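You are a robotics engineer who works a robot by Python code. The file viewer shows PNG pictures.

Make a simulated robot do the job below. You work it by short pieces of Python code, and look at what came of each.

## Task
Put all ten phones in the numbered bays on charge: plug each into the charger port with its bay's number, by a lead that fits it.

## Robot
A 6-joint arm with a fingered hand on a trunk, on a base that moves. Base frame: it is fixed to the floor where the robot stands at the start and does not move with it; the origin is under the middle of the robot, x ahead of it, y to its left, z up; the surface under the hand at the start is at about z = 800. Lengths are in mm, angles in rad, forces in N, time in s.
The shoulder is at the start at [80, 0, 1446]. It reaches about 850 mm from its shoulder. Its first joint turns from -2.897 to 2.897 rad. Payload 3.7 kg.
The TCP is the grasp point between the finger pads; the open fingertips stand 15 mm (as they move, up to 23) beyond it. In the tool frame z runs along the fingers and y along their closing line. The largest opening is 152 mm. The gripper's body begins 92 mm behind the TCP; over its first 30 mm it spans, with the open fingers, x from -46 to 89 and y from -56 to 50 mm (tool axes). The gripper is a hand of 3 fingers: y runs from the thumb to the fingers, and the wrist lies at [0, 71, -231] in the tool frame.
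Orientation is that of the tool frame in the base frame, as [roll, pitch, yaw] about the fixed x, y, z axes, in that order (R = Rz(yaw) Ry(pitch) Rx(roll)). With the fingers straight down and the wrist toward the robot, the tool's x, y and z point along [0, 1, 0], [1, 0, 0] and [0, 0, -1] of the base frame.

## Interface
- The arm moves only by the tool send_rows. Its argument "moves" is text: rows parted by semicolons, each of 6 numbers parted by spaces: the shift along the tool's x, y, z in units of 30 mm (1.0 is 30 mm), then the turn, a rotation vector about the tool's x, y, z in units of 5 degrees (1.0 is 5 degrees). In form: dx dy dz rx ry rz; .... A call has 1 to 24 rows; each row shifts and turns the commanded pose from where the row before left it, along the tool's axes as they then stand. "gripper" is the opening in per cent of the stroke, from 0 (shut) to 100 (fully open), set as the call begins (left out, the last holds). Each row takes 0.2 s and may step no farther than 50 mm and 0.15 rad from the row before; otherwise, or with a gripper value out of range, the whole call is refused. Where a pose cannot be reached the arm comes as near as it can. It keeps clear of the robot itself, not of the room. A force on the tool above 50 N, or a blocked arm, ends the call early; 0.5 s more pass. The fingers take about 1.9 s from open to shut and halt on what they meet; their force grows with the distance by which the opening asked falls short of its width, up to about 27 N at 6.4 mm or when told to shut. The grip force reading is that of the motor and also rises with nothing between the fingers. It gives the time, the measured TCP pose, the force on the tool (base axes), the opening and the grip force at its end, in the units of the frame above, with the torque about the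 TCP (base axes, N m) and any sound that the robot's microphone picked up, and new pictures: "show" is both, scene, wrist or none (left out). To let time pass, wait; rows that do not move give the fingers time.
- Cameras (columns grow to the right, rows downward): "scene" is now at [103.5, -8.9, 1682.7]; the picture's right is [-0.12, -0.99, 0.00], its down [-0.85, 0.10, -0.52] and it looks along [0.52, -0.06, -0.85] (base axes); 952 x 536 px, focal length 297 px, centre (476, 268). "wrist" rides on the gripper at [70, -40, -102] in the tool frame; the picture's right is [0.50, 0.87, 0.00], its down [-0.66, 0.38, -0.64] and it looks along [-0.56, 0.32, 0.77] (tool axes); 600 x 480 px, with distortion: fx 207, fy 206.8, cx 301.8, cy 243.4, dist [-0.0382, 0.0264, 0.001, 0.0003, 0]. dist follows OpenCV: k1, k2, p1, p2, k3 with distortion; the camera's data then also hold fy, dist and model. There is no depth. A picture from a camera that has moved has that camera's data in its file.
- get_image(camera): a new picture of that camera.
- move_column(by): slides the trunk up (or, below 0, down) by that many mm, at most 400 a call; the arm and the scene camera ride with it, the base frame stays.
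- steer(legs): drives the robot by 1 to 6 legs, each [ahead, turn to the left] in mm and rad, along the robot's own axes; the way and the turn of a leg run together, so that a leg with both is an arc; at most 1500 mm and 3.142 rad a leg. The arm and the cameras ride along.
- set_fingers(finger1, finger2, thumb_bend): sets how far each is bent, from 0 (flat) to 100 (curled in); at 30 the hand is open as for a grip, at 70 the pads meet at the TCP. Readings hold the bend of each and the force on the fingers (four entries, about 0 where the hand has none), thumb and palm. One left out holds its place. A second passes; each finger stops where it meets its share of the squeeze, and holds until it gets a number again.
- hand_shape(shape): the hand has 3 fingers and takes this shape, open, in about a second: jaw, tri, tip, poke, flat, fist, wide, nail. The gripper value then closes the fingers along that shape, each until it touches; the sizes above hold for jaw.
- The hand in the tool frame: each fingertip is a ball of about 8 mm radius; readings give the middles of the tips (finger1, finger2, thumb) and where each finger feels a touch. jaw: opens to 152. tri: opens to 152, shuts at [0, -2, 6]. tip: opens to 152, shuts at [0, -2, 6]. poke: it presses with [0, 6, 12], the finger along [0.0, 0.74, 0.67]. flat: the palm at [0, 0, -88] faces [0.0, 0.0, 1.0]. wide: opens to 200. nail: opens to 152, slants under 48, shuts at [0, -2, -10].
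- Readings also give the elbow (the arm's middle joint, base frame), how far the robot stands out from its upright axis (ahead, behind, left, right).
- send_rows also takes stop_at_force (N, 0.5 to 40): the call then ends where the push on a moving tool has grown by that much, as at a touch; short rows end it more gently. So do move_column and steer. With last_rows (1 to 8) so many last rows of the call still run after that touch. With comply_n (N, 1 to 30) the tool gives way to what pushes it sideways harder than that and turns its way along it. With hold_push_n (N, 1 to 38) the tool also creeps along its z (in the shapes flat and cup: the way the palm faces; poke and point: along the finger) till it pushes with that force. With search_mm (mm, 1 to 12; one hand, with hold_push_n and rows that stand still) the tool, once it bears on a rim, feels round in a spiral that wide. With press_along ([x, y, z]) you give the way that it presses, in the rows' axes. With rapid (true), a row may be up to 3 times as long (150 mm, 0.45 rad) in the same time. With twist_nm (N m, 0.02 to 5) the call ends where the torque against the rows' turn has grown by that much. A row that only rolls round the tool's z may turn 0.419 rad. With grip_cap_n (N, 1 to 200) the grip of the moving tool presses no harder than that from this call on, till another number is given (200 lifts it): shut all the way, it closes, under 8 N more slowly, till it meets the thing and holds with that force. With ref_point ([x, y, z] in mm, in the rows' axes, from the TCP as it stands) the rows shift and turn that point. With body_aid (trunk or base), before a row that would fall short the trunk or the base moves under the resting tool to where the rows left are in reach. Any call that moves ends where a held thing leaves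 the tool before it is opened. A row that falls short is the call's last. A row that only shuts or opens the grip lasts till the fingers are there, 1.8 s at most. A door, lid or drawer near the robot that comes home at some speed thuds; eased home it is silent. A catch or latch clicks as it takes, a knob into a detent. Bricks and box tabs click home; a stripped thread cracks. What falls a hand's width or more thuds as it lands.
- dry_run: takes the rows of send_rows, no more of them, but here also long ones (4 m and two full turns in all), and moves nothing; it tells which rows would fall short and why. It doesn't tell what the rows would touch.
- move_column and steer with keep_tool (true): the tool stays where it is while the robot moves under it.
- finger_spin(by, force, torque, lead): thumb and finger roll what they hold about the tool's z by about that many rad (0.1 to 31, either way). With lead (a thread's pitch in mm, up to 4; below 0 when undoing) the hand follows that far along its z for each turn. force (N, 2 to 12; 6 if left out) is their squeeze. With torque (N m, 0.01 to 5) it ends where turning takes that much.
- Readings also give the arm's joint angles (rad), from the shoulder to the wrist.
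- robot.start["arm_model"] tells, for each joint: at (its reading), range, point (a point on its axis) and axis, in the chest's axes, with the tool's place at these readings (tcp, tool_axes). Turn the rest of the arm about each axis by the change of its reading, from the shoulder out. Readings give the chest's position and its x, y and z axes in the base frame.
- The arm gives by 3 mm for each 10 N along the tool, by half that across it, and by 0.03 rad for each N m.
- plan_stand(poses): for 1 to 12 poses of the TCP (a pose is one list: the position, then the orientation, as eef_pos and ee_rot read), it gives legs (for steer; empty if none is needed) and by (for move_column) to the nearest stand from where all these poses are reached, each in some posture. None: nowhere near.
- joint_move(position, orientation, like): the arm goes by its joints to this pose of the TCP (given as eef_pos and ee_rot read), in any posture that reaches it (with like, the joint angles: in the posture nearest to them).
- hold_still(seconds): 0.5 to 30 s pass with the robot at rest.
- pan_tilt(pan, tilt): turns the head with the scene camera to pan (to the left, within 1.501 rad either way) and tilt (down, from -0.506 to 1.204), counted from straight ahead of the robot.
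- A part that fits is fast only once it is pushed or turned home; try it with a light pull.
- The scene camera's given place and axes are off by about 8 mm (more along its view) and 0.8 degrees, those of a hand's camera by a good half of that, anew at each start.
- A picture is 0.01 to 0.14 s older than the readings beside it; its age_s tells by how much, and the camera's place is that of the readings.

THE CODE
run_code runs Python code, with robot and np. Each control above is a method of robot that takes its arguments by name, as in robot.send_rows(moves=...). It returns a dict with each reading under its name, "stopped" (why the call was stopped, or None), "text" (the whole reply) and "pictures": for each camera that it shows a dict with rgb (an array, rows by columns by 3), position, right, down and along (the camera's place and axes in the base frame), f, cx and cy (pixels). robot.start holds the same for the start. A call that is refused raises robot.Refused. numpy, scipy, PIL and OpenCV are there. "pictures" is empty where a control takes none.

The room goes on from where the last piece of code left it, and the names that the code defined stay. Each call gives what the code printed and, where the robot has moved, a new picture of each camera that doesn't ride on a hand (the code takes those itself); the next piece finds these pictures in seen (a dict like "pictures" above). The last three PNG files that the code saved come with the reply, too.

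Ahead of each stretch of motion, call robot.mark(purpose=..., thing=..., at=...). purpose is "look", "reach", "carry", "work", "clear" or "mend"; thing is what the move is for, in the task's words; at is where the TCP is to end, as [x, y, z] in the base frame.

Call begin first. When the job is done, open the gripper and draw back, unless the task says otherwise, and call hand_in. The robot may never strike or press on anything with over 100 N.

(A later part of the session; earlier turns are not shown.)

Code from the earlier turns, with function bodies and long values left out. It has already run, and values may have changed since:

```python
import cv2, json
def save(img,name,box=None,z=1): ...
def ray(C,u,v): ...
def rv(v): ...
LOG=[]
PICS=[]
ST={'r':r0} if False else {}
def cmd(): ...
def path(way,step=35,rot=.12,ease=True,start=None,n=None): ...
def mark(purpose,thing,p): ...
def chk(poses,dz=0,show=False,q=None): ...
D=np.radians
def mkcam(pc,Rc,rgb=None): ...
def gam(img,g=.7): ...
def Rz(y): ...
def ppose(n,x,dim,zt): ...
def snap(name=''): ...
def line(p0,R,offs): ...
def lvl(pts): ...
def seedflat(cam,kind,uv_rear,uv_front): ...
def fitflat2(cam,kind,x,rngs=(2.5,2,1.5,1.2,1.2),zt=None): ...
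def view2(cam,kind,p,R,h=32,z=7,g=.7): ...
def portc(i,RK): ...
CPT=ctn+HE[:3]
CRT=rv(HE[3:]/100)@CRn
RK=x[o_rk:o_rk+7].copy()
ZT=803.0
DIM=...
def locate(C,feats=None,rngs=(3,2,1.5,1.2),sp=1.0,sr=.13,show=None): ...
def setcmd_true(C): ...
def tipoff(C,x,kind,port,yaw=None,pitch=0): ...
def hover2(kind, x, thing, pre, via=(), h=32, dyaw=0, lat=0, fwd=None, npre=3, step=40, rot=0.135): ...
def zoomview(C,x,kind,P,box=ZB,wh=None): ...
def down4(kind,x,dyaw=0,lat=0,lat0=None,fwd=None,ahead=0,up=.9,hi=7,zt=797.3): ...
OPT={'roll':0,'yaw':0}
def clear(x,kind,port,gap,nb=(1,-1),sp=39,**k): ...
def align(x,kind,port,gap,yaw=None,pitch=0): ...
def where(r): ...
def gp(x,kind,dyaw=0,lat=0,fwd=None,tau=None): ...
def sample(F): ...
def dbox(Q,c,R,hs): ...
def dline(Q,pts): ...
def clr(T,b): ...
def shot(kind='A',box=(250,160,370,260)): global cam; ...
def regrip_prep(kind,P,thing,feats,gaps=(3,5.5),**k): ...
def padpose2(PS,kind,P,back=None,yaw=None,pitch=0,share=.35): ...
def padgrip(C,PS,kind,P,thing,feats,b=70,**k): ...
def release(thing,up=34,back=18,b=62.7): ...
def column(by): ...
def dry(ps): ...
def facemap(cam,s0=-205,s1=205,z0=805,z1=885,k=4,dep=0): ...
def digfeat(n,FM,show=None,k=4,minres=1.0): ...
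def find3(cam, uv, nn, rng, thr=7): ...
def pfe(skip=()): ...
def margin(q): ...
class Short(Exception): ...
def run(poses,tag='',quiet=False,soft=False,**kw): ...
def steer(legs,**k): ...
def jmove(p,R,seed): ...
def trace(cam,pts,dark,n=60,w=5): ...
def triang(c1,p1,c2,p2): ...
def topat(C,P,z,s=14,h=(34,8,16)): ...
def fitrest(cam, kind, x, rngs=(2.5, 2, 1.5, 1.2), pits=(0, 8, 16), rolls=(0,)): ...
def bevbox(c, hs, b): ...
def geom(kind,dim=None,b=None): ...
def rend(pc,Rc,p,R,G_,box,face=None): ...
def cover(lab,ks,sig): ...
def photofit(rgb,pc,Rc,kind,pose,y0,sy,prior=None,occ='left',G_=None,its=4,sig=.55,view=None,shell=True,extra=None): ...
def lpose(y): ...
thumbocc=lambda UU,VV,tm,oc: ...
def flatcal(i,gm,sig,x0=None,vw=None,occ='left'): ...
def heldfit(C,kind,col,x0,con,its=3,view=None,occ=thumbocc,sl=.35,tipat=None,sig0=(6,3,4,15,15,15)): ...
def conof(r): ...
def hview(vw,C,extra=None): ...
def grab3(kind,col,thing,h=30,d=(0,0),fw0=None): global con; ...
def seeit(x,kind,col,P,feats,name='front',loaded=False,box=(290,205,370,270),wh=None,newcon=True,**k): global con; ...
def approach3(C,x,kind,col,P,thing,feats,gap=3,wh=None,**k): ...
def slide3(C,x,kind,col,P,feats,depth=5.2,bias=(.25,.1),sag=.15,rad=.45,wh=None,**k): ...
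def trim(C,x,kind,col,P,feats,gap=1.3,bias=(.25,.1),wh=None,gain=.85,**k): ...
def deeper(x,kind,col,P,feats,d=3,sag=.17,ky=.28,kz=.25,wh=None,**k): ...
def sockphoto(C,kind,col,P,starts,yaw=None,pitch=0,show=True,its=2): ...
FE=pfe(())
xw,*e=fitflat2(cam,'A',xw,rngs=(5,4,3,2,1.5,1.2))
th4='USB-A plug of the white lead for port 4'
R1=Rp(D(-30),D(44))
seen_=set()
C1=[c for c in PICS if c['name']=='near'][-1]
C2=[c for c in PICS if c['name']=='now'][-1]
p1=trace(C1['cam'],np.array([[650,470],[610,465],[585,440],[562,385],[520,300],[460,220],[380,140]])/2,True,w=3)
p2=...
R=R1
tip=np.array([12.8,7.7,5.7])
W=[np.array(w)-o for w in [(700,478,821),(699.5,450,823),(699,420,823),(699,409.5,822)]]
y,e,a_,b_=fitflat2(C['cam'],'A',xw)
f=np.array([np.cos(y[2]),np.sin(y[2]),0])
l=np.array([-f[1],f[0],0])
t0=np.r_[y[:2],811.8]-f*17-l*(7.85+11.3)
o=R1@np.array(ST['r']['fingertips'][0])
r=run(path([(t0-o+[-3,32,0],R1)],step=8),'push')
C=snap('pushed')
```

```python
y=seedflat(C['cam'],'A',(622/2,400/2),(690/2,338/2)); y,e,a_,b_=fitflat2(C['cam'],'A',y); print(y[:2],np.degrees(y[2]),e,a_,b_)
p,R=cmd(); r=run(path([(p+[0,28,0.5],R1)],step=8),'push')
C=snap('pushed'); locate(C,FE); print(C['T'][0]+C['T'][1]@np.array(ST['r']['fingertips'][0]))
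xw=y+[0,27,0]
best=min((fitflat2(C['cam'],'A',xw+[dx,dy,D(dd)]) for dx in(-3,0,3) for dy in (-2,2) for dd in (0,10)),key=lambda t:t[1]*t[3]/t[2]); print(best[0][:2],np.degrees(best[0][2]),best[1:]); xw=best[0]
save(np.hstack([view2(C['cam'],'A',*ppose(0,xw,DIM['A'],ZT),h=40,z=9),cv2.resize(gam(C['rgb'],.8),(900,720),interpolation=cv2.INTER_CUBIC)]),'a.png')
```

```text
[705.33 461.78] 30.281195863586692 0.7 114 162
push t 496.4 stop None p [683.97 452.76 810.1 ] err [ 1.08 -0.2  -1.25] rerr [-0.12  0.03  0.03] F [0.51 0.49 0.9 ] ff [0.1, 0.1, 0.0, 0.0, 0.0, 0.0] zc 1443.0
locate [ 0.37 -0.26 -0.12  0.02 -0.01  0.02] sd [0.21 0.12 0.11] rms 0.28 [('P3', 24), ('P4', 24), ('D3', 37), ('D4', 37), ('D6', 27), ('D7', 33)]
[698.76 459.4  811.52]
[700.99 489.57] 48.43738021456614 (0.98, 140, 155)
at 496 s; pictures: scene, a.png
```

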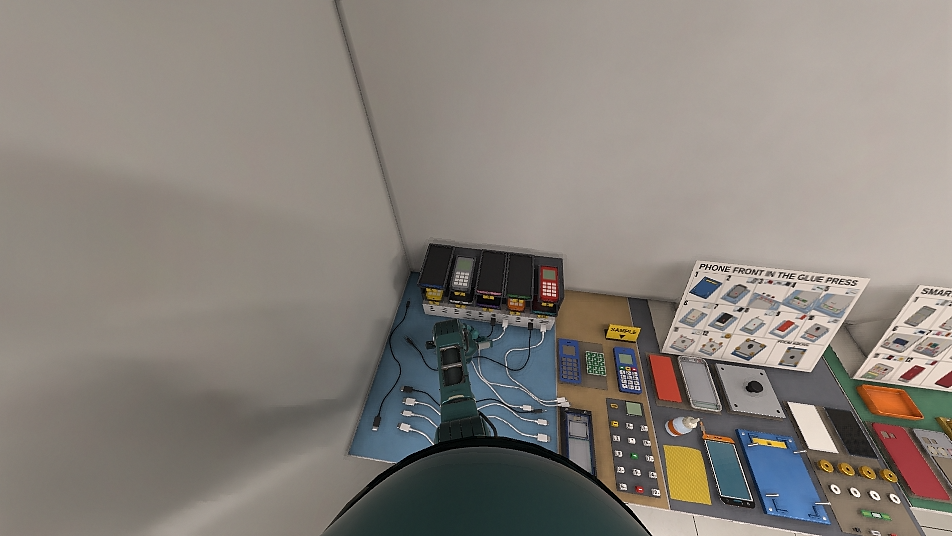

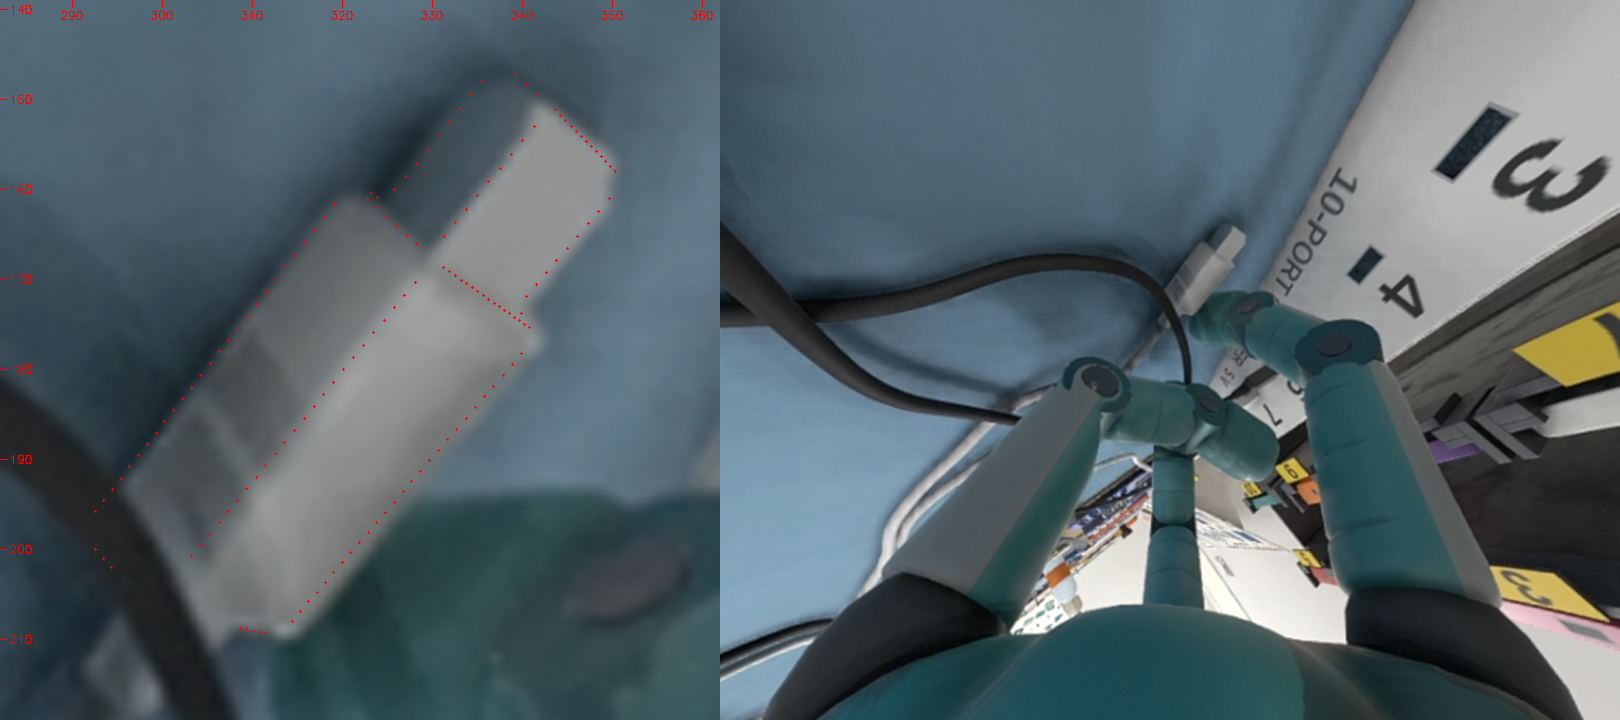

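```python
setcmd_true(C); p,R=cmd()
pre=[(p+[-1,-3,4],R),(p+[-5,-1,22],R)]
xw=hover2('A',xw,th4,pre,dyaw=D(-14),fwd=18)
C=PICS[-1]; locate(C,FE); y,e,a_,b_=fitflat2(C['cam'],'A',xw); print(y[:2],np.degrees(y[2]),e,a_,b_)
```

```text
hover rows 11 (np.float64(0.403), np.float64(0.0))
hover t 499.5 stop None p [688.54 478.29 827.3 ] err [ 0.62  0.91 -0.3 ] rerr [ 0.11  0.34 -0.23] F [ 0.12  0.16 -0.6 ] ff [0.0, 0.0, 0.0, 0.0, 0.0, 0.1] zc 1442.6
fingers None [69.0, 69.0, 98.0] [(21.7, -9.7), (22.6, -9.8), (-27.3, -37.3)] [0.1, 0.0, 0.0, 0.1, 0.0, 0.0]
plug [701.15 488.51] 51.2 shift [ 0.17 -1.06] 0.84 159 166
locate [-0.41  0.02 -0.04  0.15 -0.   -0.04] sd [0.2  0.15 0.13] rms 0.21 [('P1', 24), ('P4', 12), ('D3', 34), ('D6', 51), ('D7', 33)]
[701.   488.66] 51.07894885761327 0.83 160 167
at 501 s; pictures: scene, a.png
```

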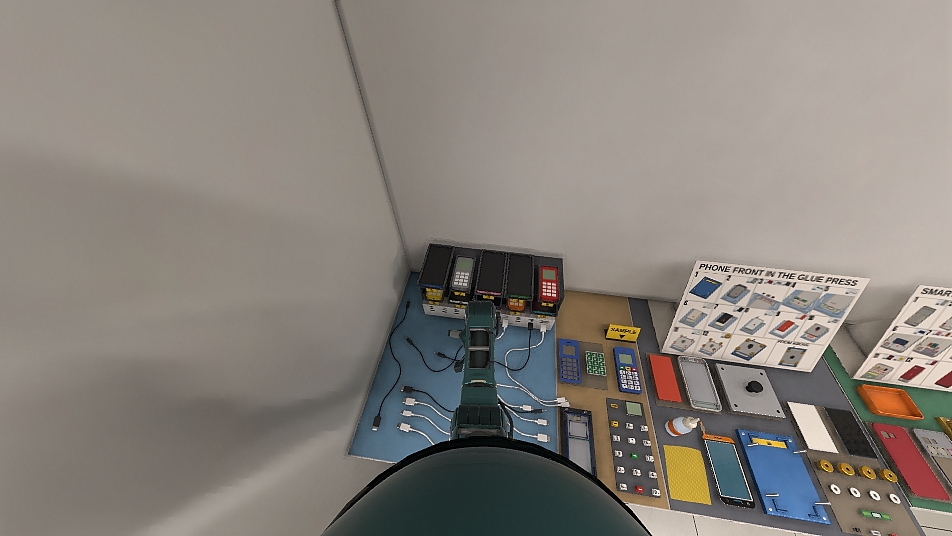

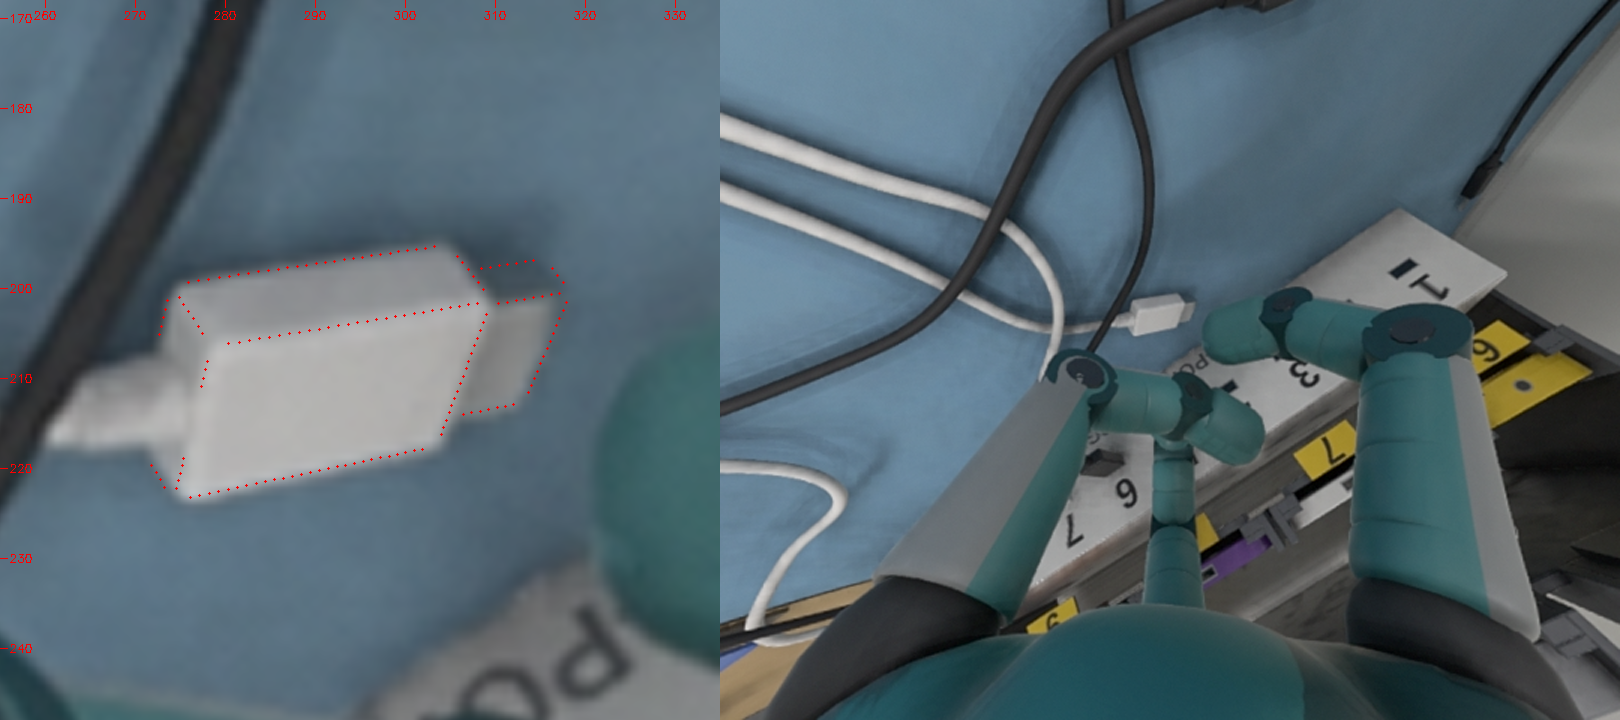

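```python
xw=y; setcmd_true(C)
tc=mkcam(CPT,CRT); nrm=np.array([.5,-.866,0])
def jointat(u,v,off):
    rr=ray(tc,u,v); X=CPT+rr*(off-CPT@nrm)/(rr@nrm); return X-nrm*off
J2=jointat(461,219,10.5); J1=jointat(376,204,8.5); print(J1,J2,np.hypot(*J1[:2]),np.hypot(*J2[:2]))
for dy in (-20,-16,-12,-8):
    g=gp(xw,'A',D(dy),0,18); q=g[0]+g[1]@(J2*[-1,1,1]); print(dy,q,'gap to face',748.5-q[0]-11.5)
```

```text
[ 37.95  21.91 -20.13] [ 54.32  31.36 -48.72] 43.825240952957294 62.721608063251765
-20 [715.06 429.33 853.53] gap to face 21.935726287095576
-16 [718.56 430.92 853.53] gap to face 18.444781970245117
-12 [721.93 432.74 853.53] gap to face 15.073052665504633
-8 [725.16 434.8  853.53] gap to face 11.836965099121812
at 501 s; pictures: none, as the robot has not moved
```

```python
ok=down4('A',xw,D(-7),0,None,18,up=1.6)
if ok: x=grab3('A','w',th4,h=38,d=(-3,-3),fw0=17.5)
```

```text
{'a touch in row 5; it went on from row 7': ''}
touch t 504.0 stop None p [687.81 476.21 797.4 ] err [-1.25  0.97  2.3 ] rerr [0.13 0.11 0.27] F [-0.23  0.68  1.1 ] ff [0.0, 0.0, 0.1, 0.0, 0.0, 0.0] zc 1442.6
z 797.6 ok True []
fingers None [71.0, 71.0, 100.0] [(17.5, -10.1), (17.7, -10.3), (-29.4, -40.3)] [13.1, 13.1, 0.0, 0.0, 0.0, 0.0]
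closed [array([ 2.4, 15.2, 13. ]), array([  3.2, -14.9,  13.7])] [-0.16 -0.18  0.27]
lift t 506.9 stop None p [684.12 472.74 836.3 ] err [-1.94  0.5   3.2 ] rerr [0.13 0.11 0.33] F [-0.34 -0.12 -0.1 ] ff [13.1, 13.0, 0.1, 0.0, 0.1, 0.0] zc 1442.6
[array([ 2.4, 15.2, 13. ]), array([  3.2, -14.9,  13.7])] [array([6.6, 8.2, 7.7]), array([ 6.6, -8.5,  7.6])]
con [ 6.6  -0.    7.68]
edge [17.4  0.6  9.1  3.2  5.1 -4.1]
photo [16.52 -0.87  9.28 -3.59  4.28 -0.77] rms 8.2 contact [-10.1   0.3  -0.8]
at 507 s; pictures: scene, b.png, a.png
```

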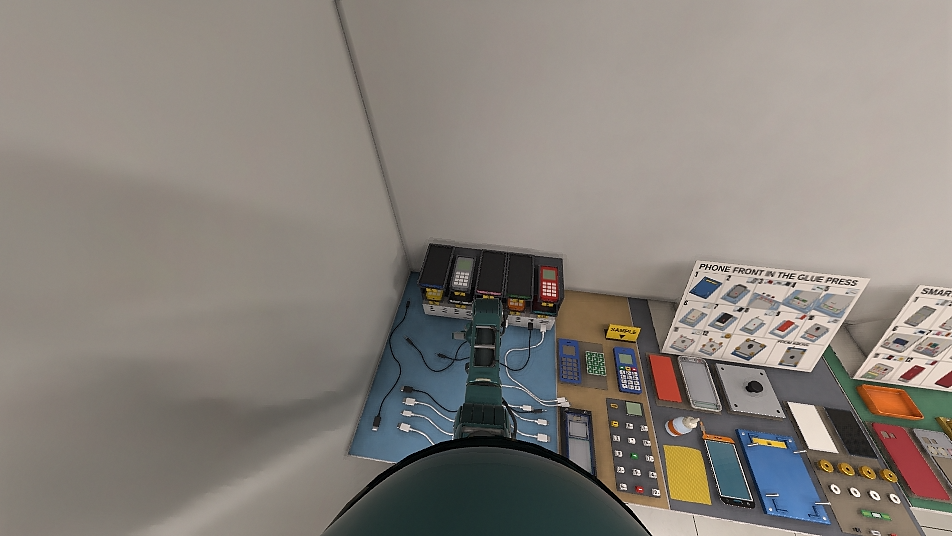

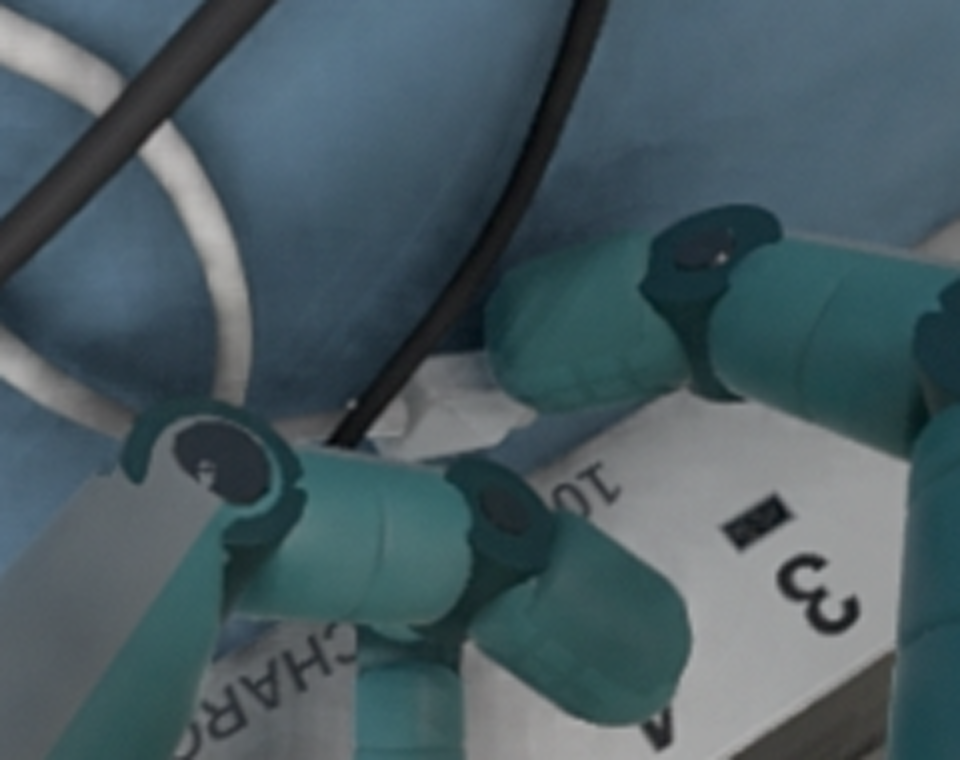

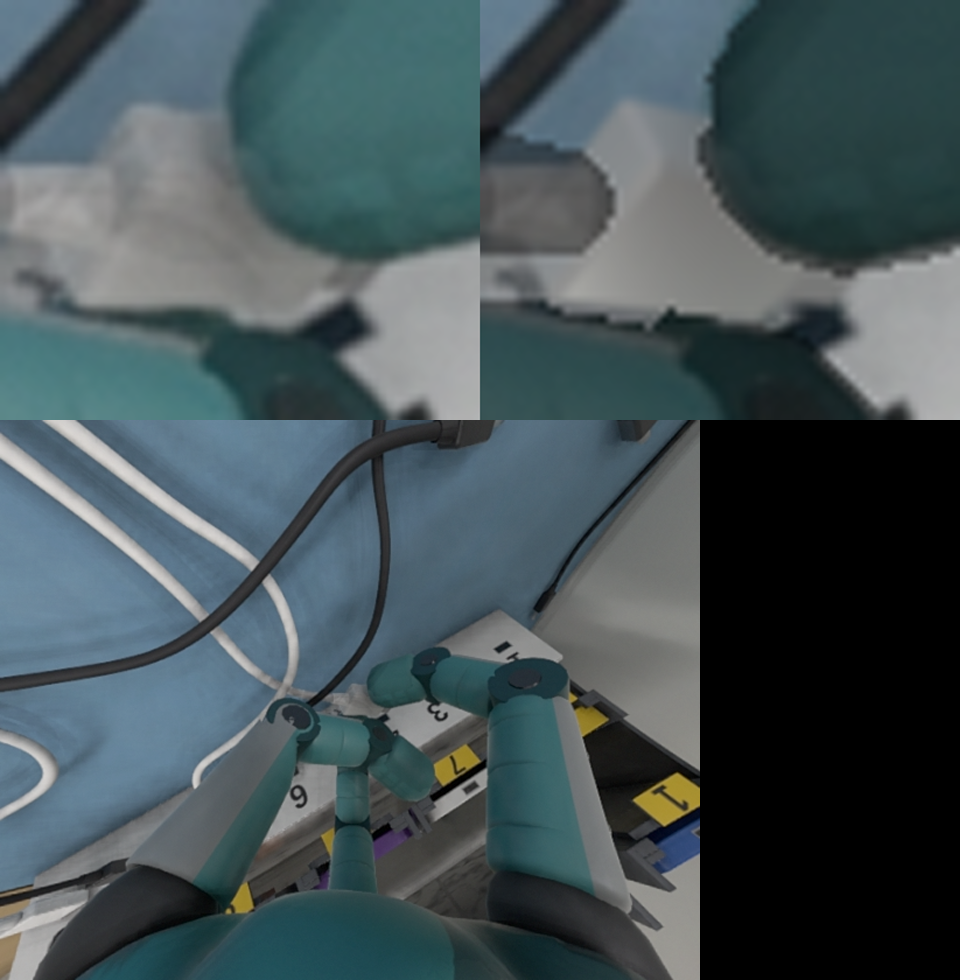

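```python
P=portc(4,RK); FE=pfe((4,)); kind='A'; col='w'
clear(x,kind,P,-4.5)
T=align(x,kind,P,14); p,R=cmd(); ps=path([T],step=14,rot=.11); print(len(ps),chk(ps+[align(x,kind,P,-16)])[:2],T[0])
mark('carry',th4,T[0]); run(ps,'carry')
x,C=seeit(x,kind,col,P,FE)
```

```text
clearance (neighbour, face) left,right [(np.float64(1.7), np.float64(4.4)), (np.float64(1.1), np.float64(-0.2))]
9 (np.float64(0.237), np.float64(0.0)) [708.65 486.53 828.28]
carry t 509.8 stop None p [706.56 487.37 830.9 ] err [-2.09  0.85  2.62] rerr [-0.09  0.03  0.14] F [0.37 0.47 0.7 ] ff [13.5, 13.7, 0.1, 0.1, 0.0, 0.1] zc 1442.6
locate [-0.81 -0.25  0.76  0.09 -0.03  0.09] sd [0.14 0.11 0.12] rms 0.28 [('P1', 24), ('P2', 24), ('P3', 7), ('P8', 24), ('D4', 37), ('D7', 33), ('D8', 54), ('D9', 52), ('D10', 72)]
photo [16.86  0.53 11.42  3.88 16.84 -1.79] rms 5.8 contact [-10.6  -0.2  -0.7]
tip-port (fwd,left,up) [-15.82   3.1    6.44] angle (roll,-pitch,yaw) [  0.4  -12.18   7.23]
at 510 s; pictures: scene, a.png
```

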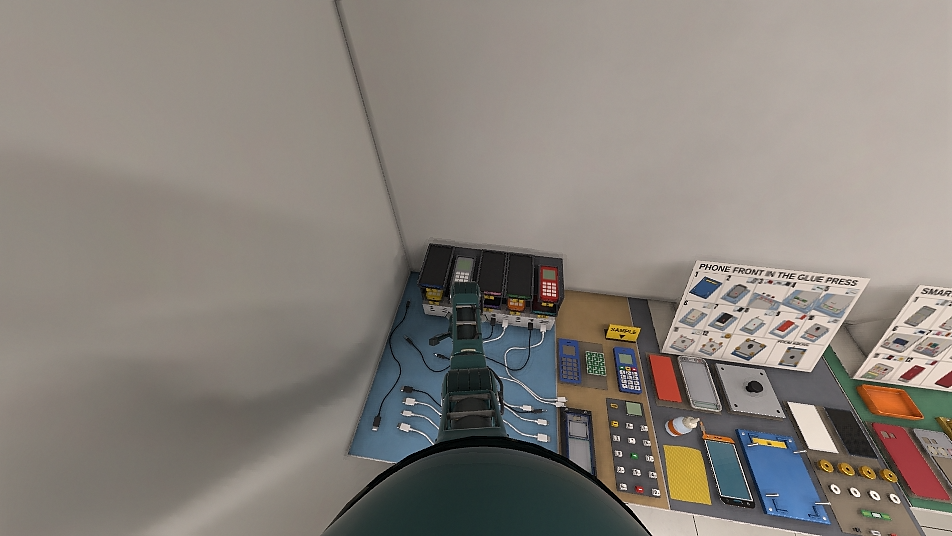

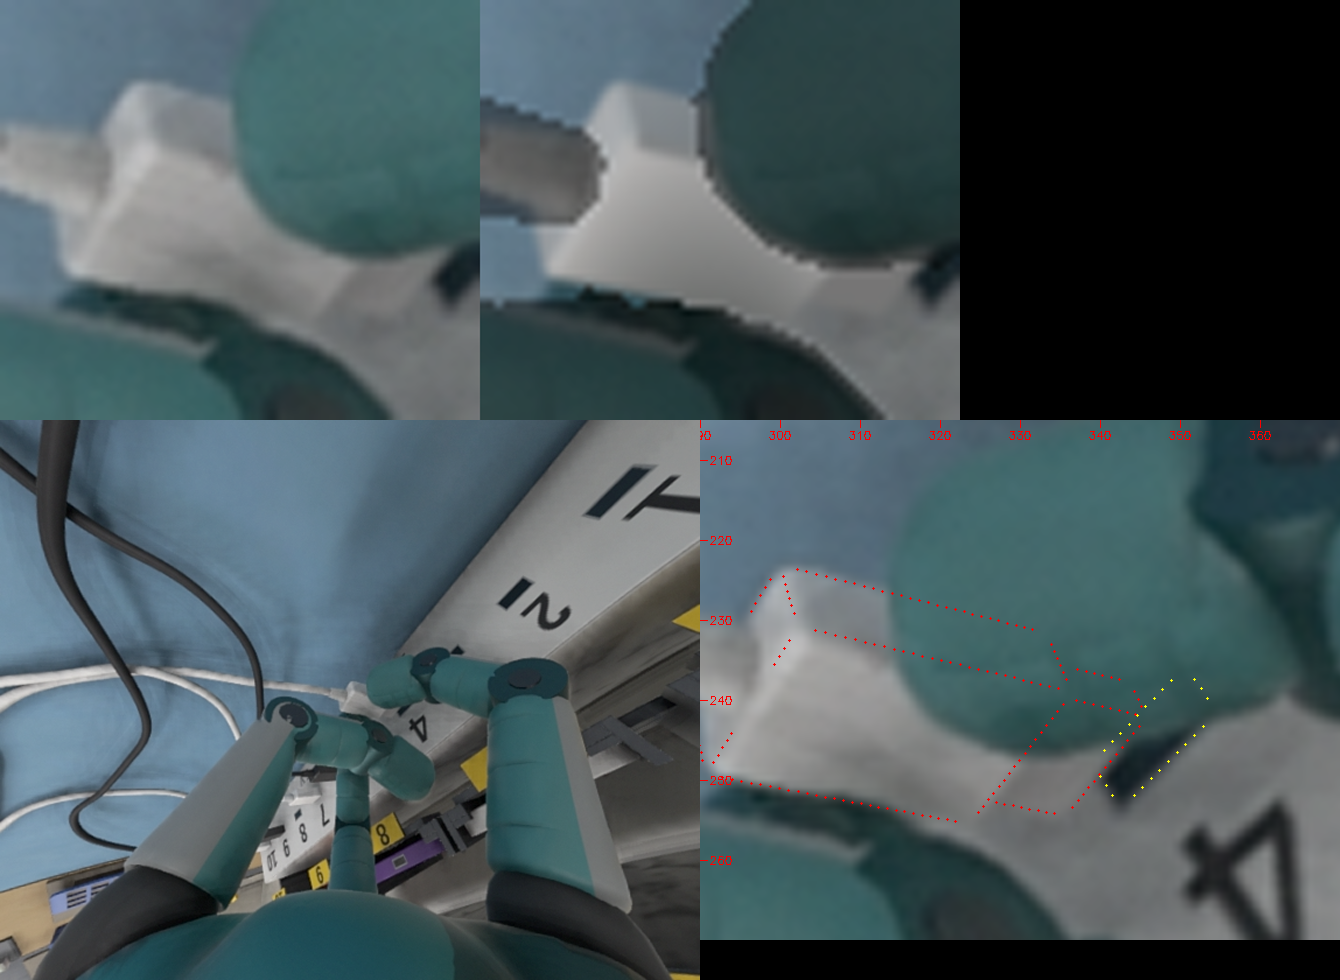

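```python
J1=jointat(368.6,205.7,8.5); J2=jointat(450,221,10.5); print(J1,J2)
def facegap(T,P,J=None):
    p,R=T; Rw=Rz(RK[4]); out=[]
    for sg in (1,-1):
        out.append([round(-(Rw.T@(p+R@(j*[sg,1,1])-P))[0]-rr,1) for j,rr in ((J1,9.5),(J2,11.5))])
    return out
for pt in (0,5,8,11):
    for yw in (0,2):
        OPT.update(pitch=pt,yaw=yw); T=align(x,kind,P,-3); print(pt,yw,facegap(T,P),chk([T])[:2])
```

```text
[ 35.28  20.37 -18.96] [ 52.06  30.06 -47.88]
0 0 [[np.float64(-2.0), np.float64(-8.0)], [np.float64(2.5), np.float64(-1.2)]] (np.float64(-0.065), np.float64(0.074))
0 2 [[np.float64(-0.8), np.float64(-6.2)], [np.float64(1.3), np.float64(-3.1)]] (np.float64(-0.065), np.float64(0.074))
5 0 [[np.float64(-0.6), np.float64(-3.8)], [np.float64(3.9), np.float64(2.8)]] (np.float64(-0.014), np.float64(0.0))
5 2 [[np.float64(0.7), np.float64(-2.1)], [np.float64(2.7), np.float64(0.9)]] (np.float64(-0.012), np.float64(0.0))
8 0 [[np.float64(0.3), np.float64(-1.4)], [np.float64(4.7), np.float64(5.1)]] (np.float64(0.186), np.float64(0.0))
8 2 [[np.float64(1.5), np.float64(0.4)], [np.float64(3.4), np.float64(3.3)]] (np.float64(0.189), np.float64(0.0))
11 0 [[np.float64(1.1), np.float64(1.1)], [np.float64(5.4), np.float64(7.5)]] (np.float64(0.303), np.float64(0.0))
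11 2 [[np.float64(2.3), np.float64(2.8)], [np.float64(4.2), np.float64(5.6)]] (np.float64(0.306), np.float64(0.0))
at 510 s; pictures: none, as the robot has not moved
```

```python
OPT.update(pitch=8,yaw=2.5,roll=0)
x,C=approach3(C,x,kind,col,P,th4,FE); print(x)
```

```text
locate [ 0.35 -0.11 -0.13 -0.02 -0.04  0.05] sd [0.13 0.1  0.12] rms 0.36 [('P1', 9), ('P2', 24), ('P3', 14), ('P8', 24), ('D4', 37), ('D7', 33), ('D8', 54), ('D9', 43), ('D10', 62)]
photo [17.04  0.08 11.4   3.06 17.98 -1.62] rms 7.3 contact [-10.7   0.   -0.6]
tip-port (fwd,left,up) [-1.46 -1.44  0.77] angle (roll,-pitch,yaw) [-0.01 -9.08  1.71]
tip-port (fwd,left,up) [-1.53 -1.15  0.71] angle (roll,-pitch,yaw) [-0.01 -8.51  2.12]
[16.95  0.31 11.41  3.47 17.41 -1.7 ]
at 512 s; pictures: scene, a.png
```

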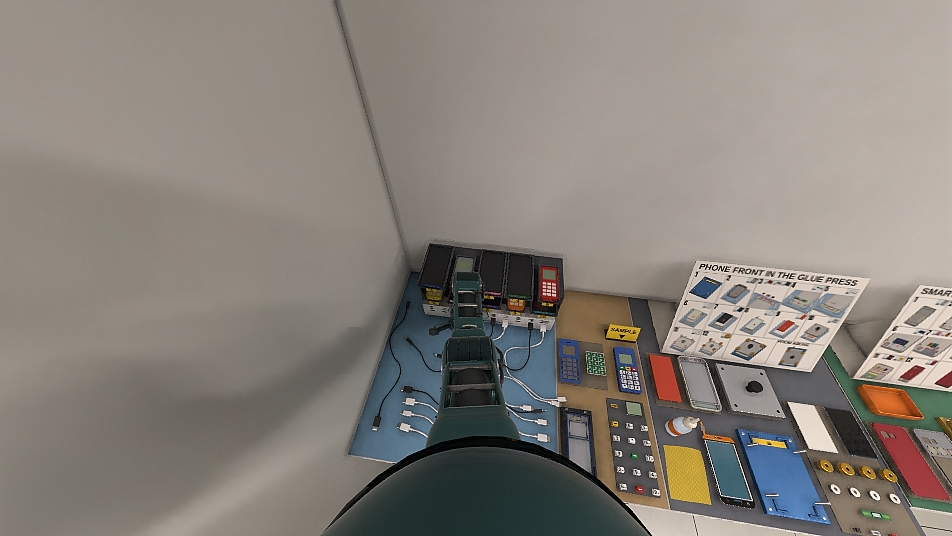

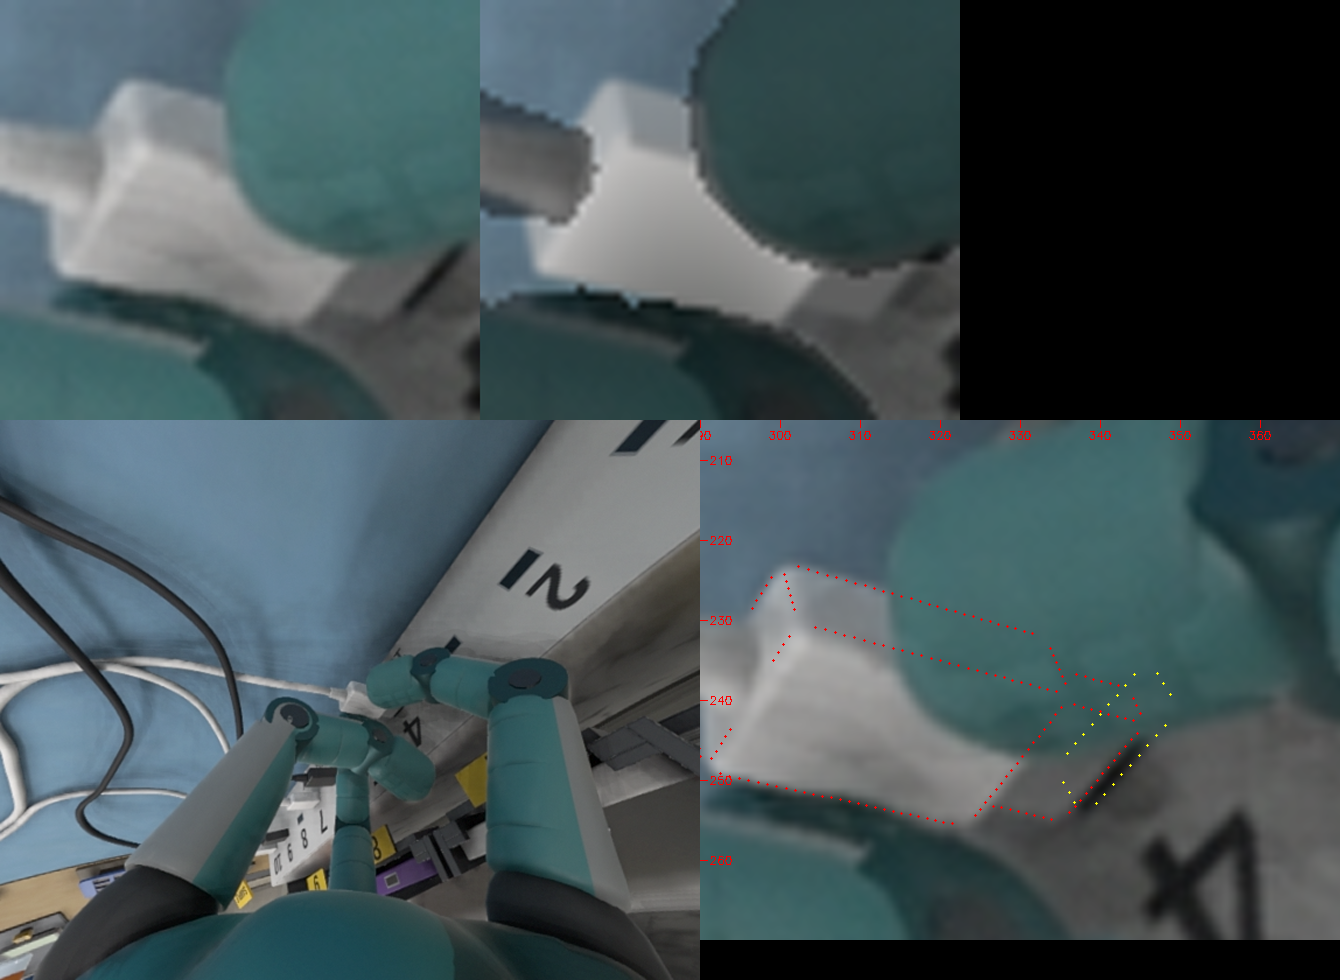

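```python
x=np.array([17.0,.2,11.4,3.3,17.7,-1.7])
C=trim(C,x,kind,col,P,FE,bias=(.25,.2)); zoomview(C,x,kind,P)
```

```text
locate [-0.79 -0.27 -0.17  0.02 -0.04  0.03] sd [0.13 0.1  0.12] rms 0.36 [('P1', 12), ('P2', 24), ('P3', 9), ('P8', 24), ('D4', 30), ('D5', 7), ('D7', 33), ('D8', 54), ('D9', 47), ('D10', 67)]
tip-port (fwd,left,up) [-0.84  0.39 -0.06] angle (roll,-pitch,yaw) [-0.08 -8.75  1.96]
at 512 s; pictures: scene, a.png
```

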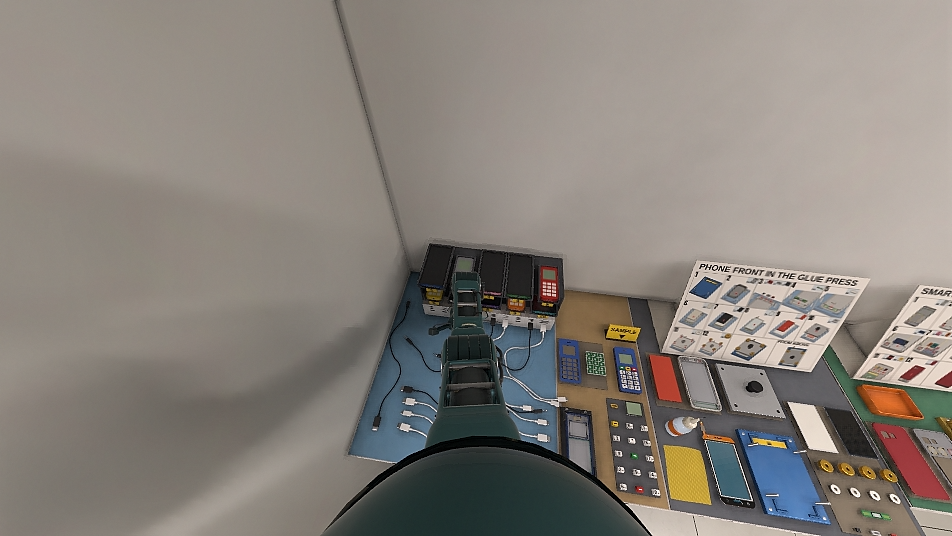

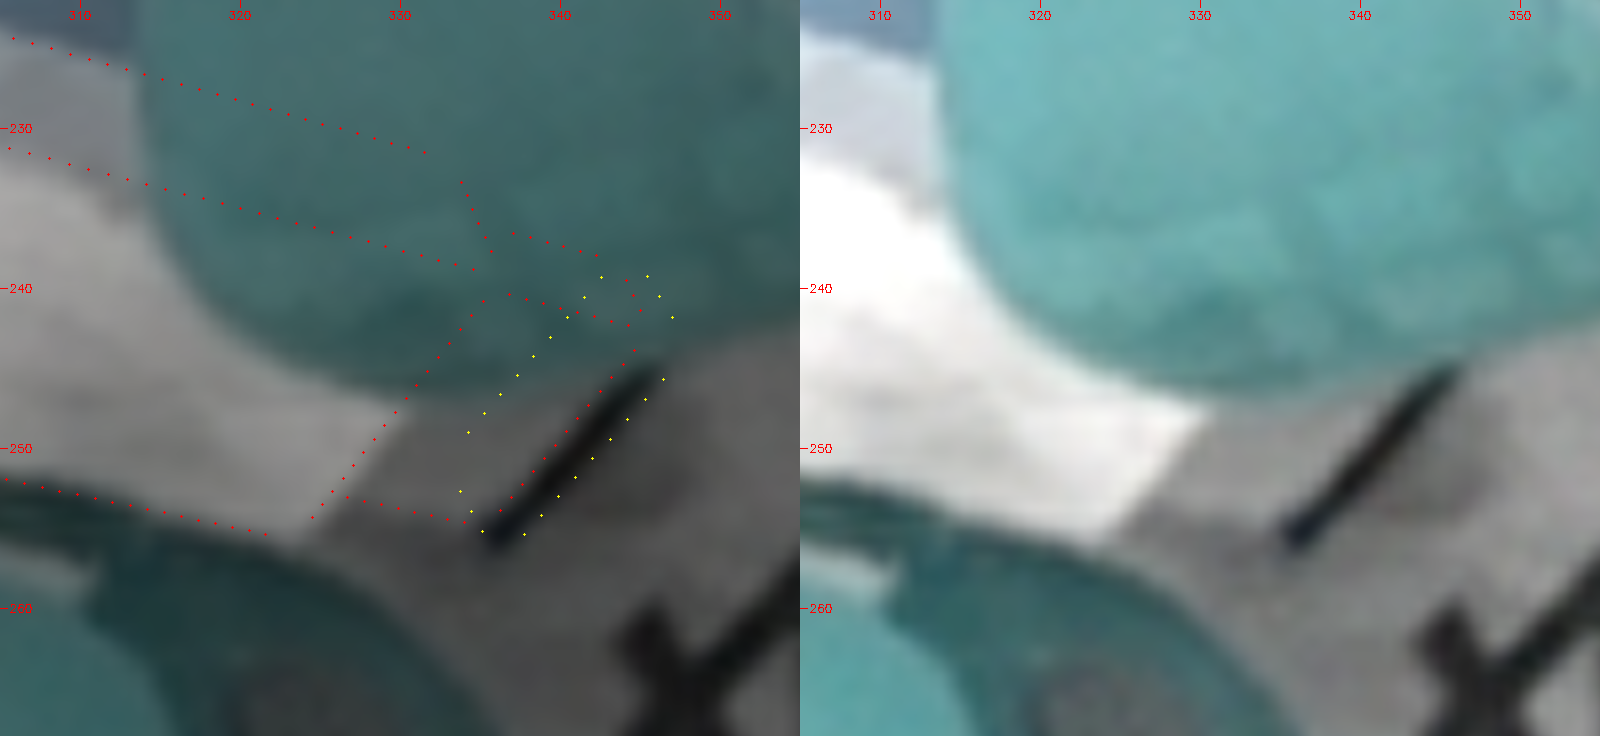

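```python
def slide4(C,x,kind,col,P,feats,depth=2.8,bias=(.25,.2),sag=.2,rad=.35,n=6,wh=None,**k):
    setcmd_true(C); o=tipoff(C,x,kind,P,**k); p,R=cmd(); Rw=Rz(k.get('yaw') or RK[4])@rv([0,-k.get('pitch',0),0])
    L=[(d,0,0) for d in (-1,-.3) if d>o[0]+.2]
    for i,d in enumerate(np.linspace(.3,depth,n)):
        a=i*2*np.pi/4.5; q=rad*min(1,i/1.5); L.append((d,-q*np.cos(a),q*np.sin(a)))
    L+=[(depth,0,0)]*2
    r=run(line(p,R,[Rw@[d-o[0],bias[0]-o[1]+u,bias[1]-o[2]+v+sag*max(0,d)] for d,u,v in L]),'slide'); where(r); print(r.get('heard'),lvl(r['touch']))
    return seeit(x,kind,col,P,feats,'in',True,wh=wh,newcon=False,**k)
x3,C=slide4(C,x,kind,col,P,FE)
```

```text
slide t 514.3 stop None p [722.58 486.36 825.9 ] err [-1.66 -0.31 -0.99] rerr [-0.13  0.1  -0.04] F [-2.3   0.13 -0.6 ] ff [14.7, 14.8, 0.0, 0.1, 0.0, 0.0] zc 1442.6
F [-2.3   0.13 -0.6 ] T [-0.01  0.04 -0.02] acts at y,z [ -9. -18.]
None [array([7.3, 7.3, 7.5]), array([ 7.8, -8.9,  6.6])]
locate [-0.74 -0.29  0.21  0.15 -0.04  0.01] sd [0.13 0.1  0.13] rms 0.36 [('P1', 9), ('P2', 24), ('P3', 15), ('P8', 24), ('D4', 30), ('D5', 8), ('D7', 33), ('D8', 54), ('D9', 51), ('D10', 67)]
photo [16.84  0.73 11.47  7.07 17.14  0.23] rms 7.0 contact [-10.3  -0.3  -1.5]
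tip-port (fwd,left,up) [0.92 1.04 0.04] angle (roll,-pitch,yaw) [ 2.67 -8.14  5.81]
at 514 s; pictures: scene, a.png
```

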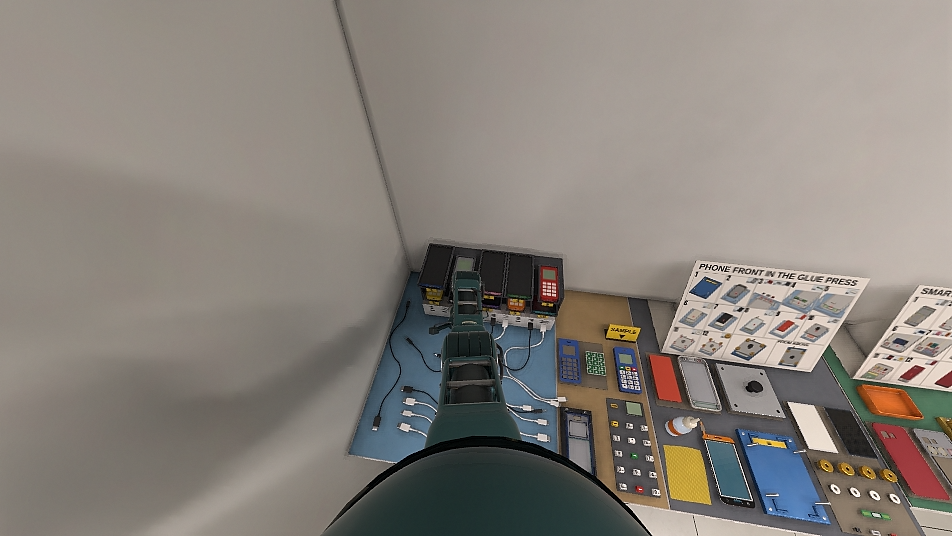

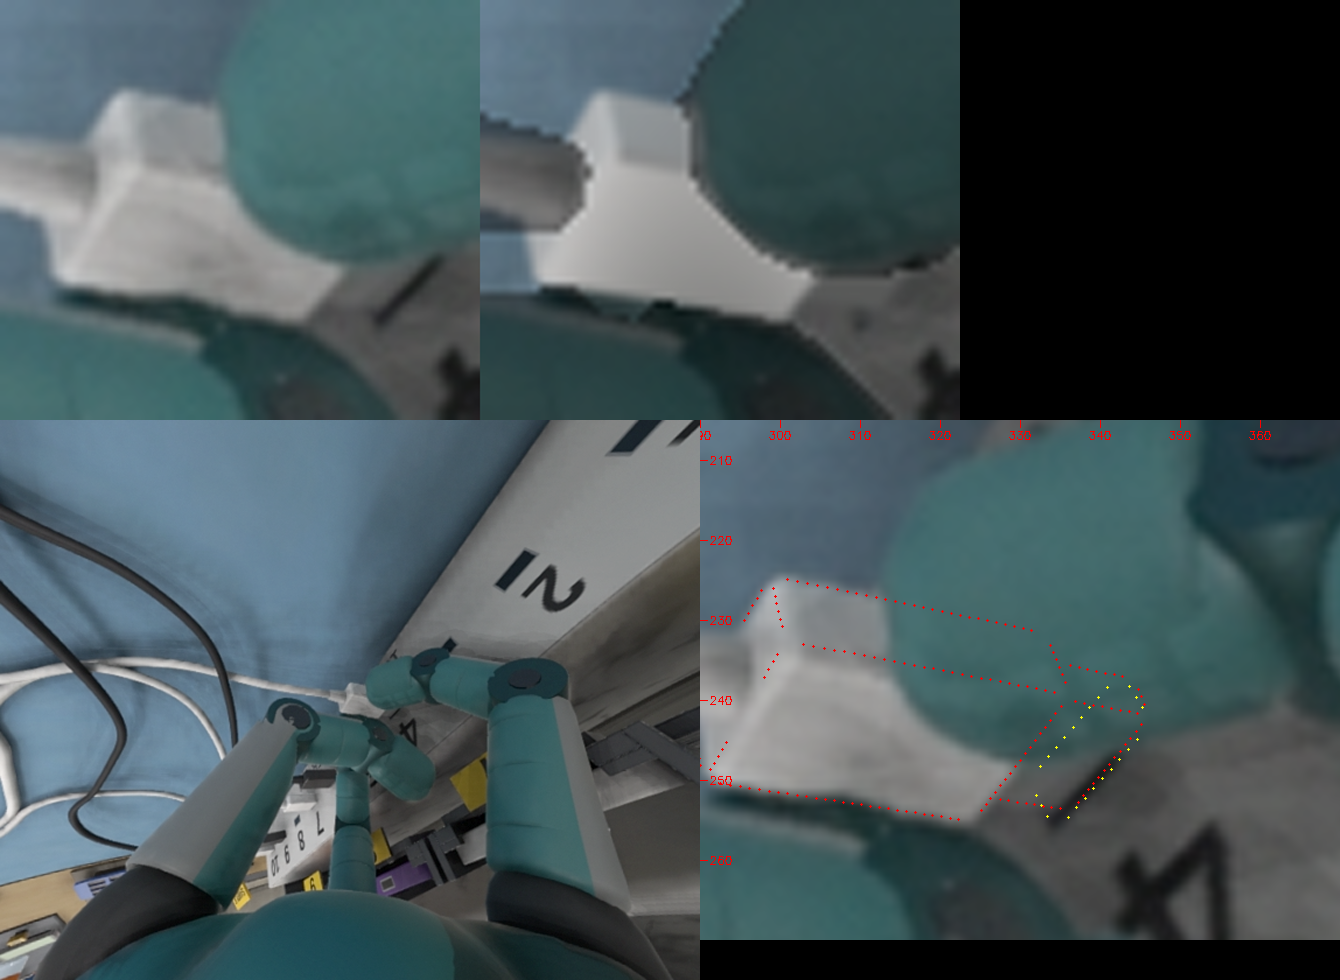

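```python
def nudge(L,x,tag='nudge',wh=None,**k):
    p,R=cmd(); Rw=Rz(k.get('yaw') or RK[4])@rv([0,-k.get('pitch',0),0]); r=run(line(p,R,[Rw@np.array(l,float) for l in L]),tag); where(r); print(r.get('heard'),lvl(r['touch']))
    return seeit(x,kind,col,P,FE,'in',True,wh=wh,newcon=False,**k)
x3,C=nudge([(-.7,-.6,0),(-.9,-1.2,0),(-.4,-1.3,.1),(.3,-1.1,.4),(.8,-.9,.6),(.8,-.9,.6),(.8,-.9,.6)],x3)
```

```text
nudge t 515.7 stop None p [722.76 486.1  828.6 ] err [-2.27  0.34  1.11] rerr [-0.13  0.16 -0.04] F [-4.27  1.02 -0.8 ] ff [15.6, 15.2, 0.1, 0.1, 0.1, 0.0] zc 1442.8
F [-4.6   0.59 -0.81] T [-0.03 -0.04  0.02] acts at y,z [4. 9.]
None [array([5.8, 6.9, 7.6]), array([ 6.6, -9. ,  8.1])]
locate [-0.16 -0.5  -1.05  0.09 -0.04  0.06] sd [0.13 0.1  0.12] rms 0.35 [('P1', 9), ('P2', 24), ('P3', 15), ('P8', 24), ('D4', 33), ('D5', 5), ('D7', 33), ('D8', 54), ('D9', 49), ('D10', 70)]
photo [16.54  1.04 11.36  8.44 15.58  2.78] rms 6.7 contact [-11.1  -0.4  -0.5]
tip-port (fwd,left,up) [0.82 0.96 0.77] angle (roll,-pitch,yaw) [ 5.39 -6.38  7.33]
at 516 s; pictures: scene, a.png
```

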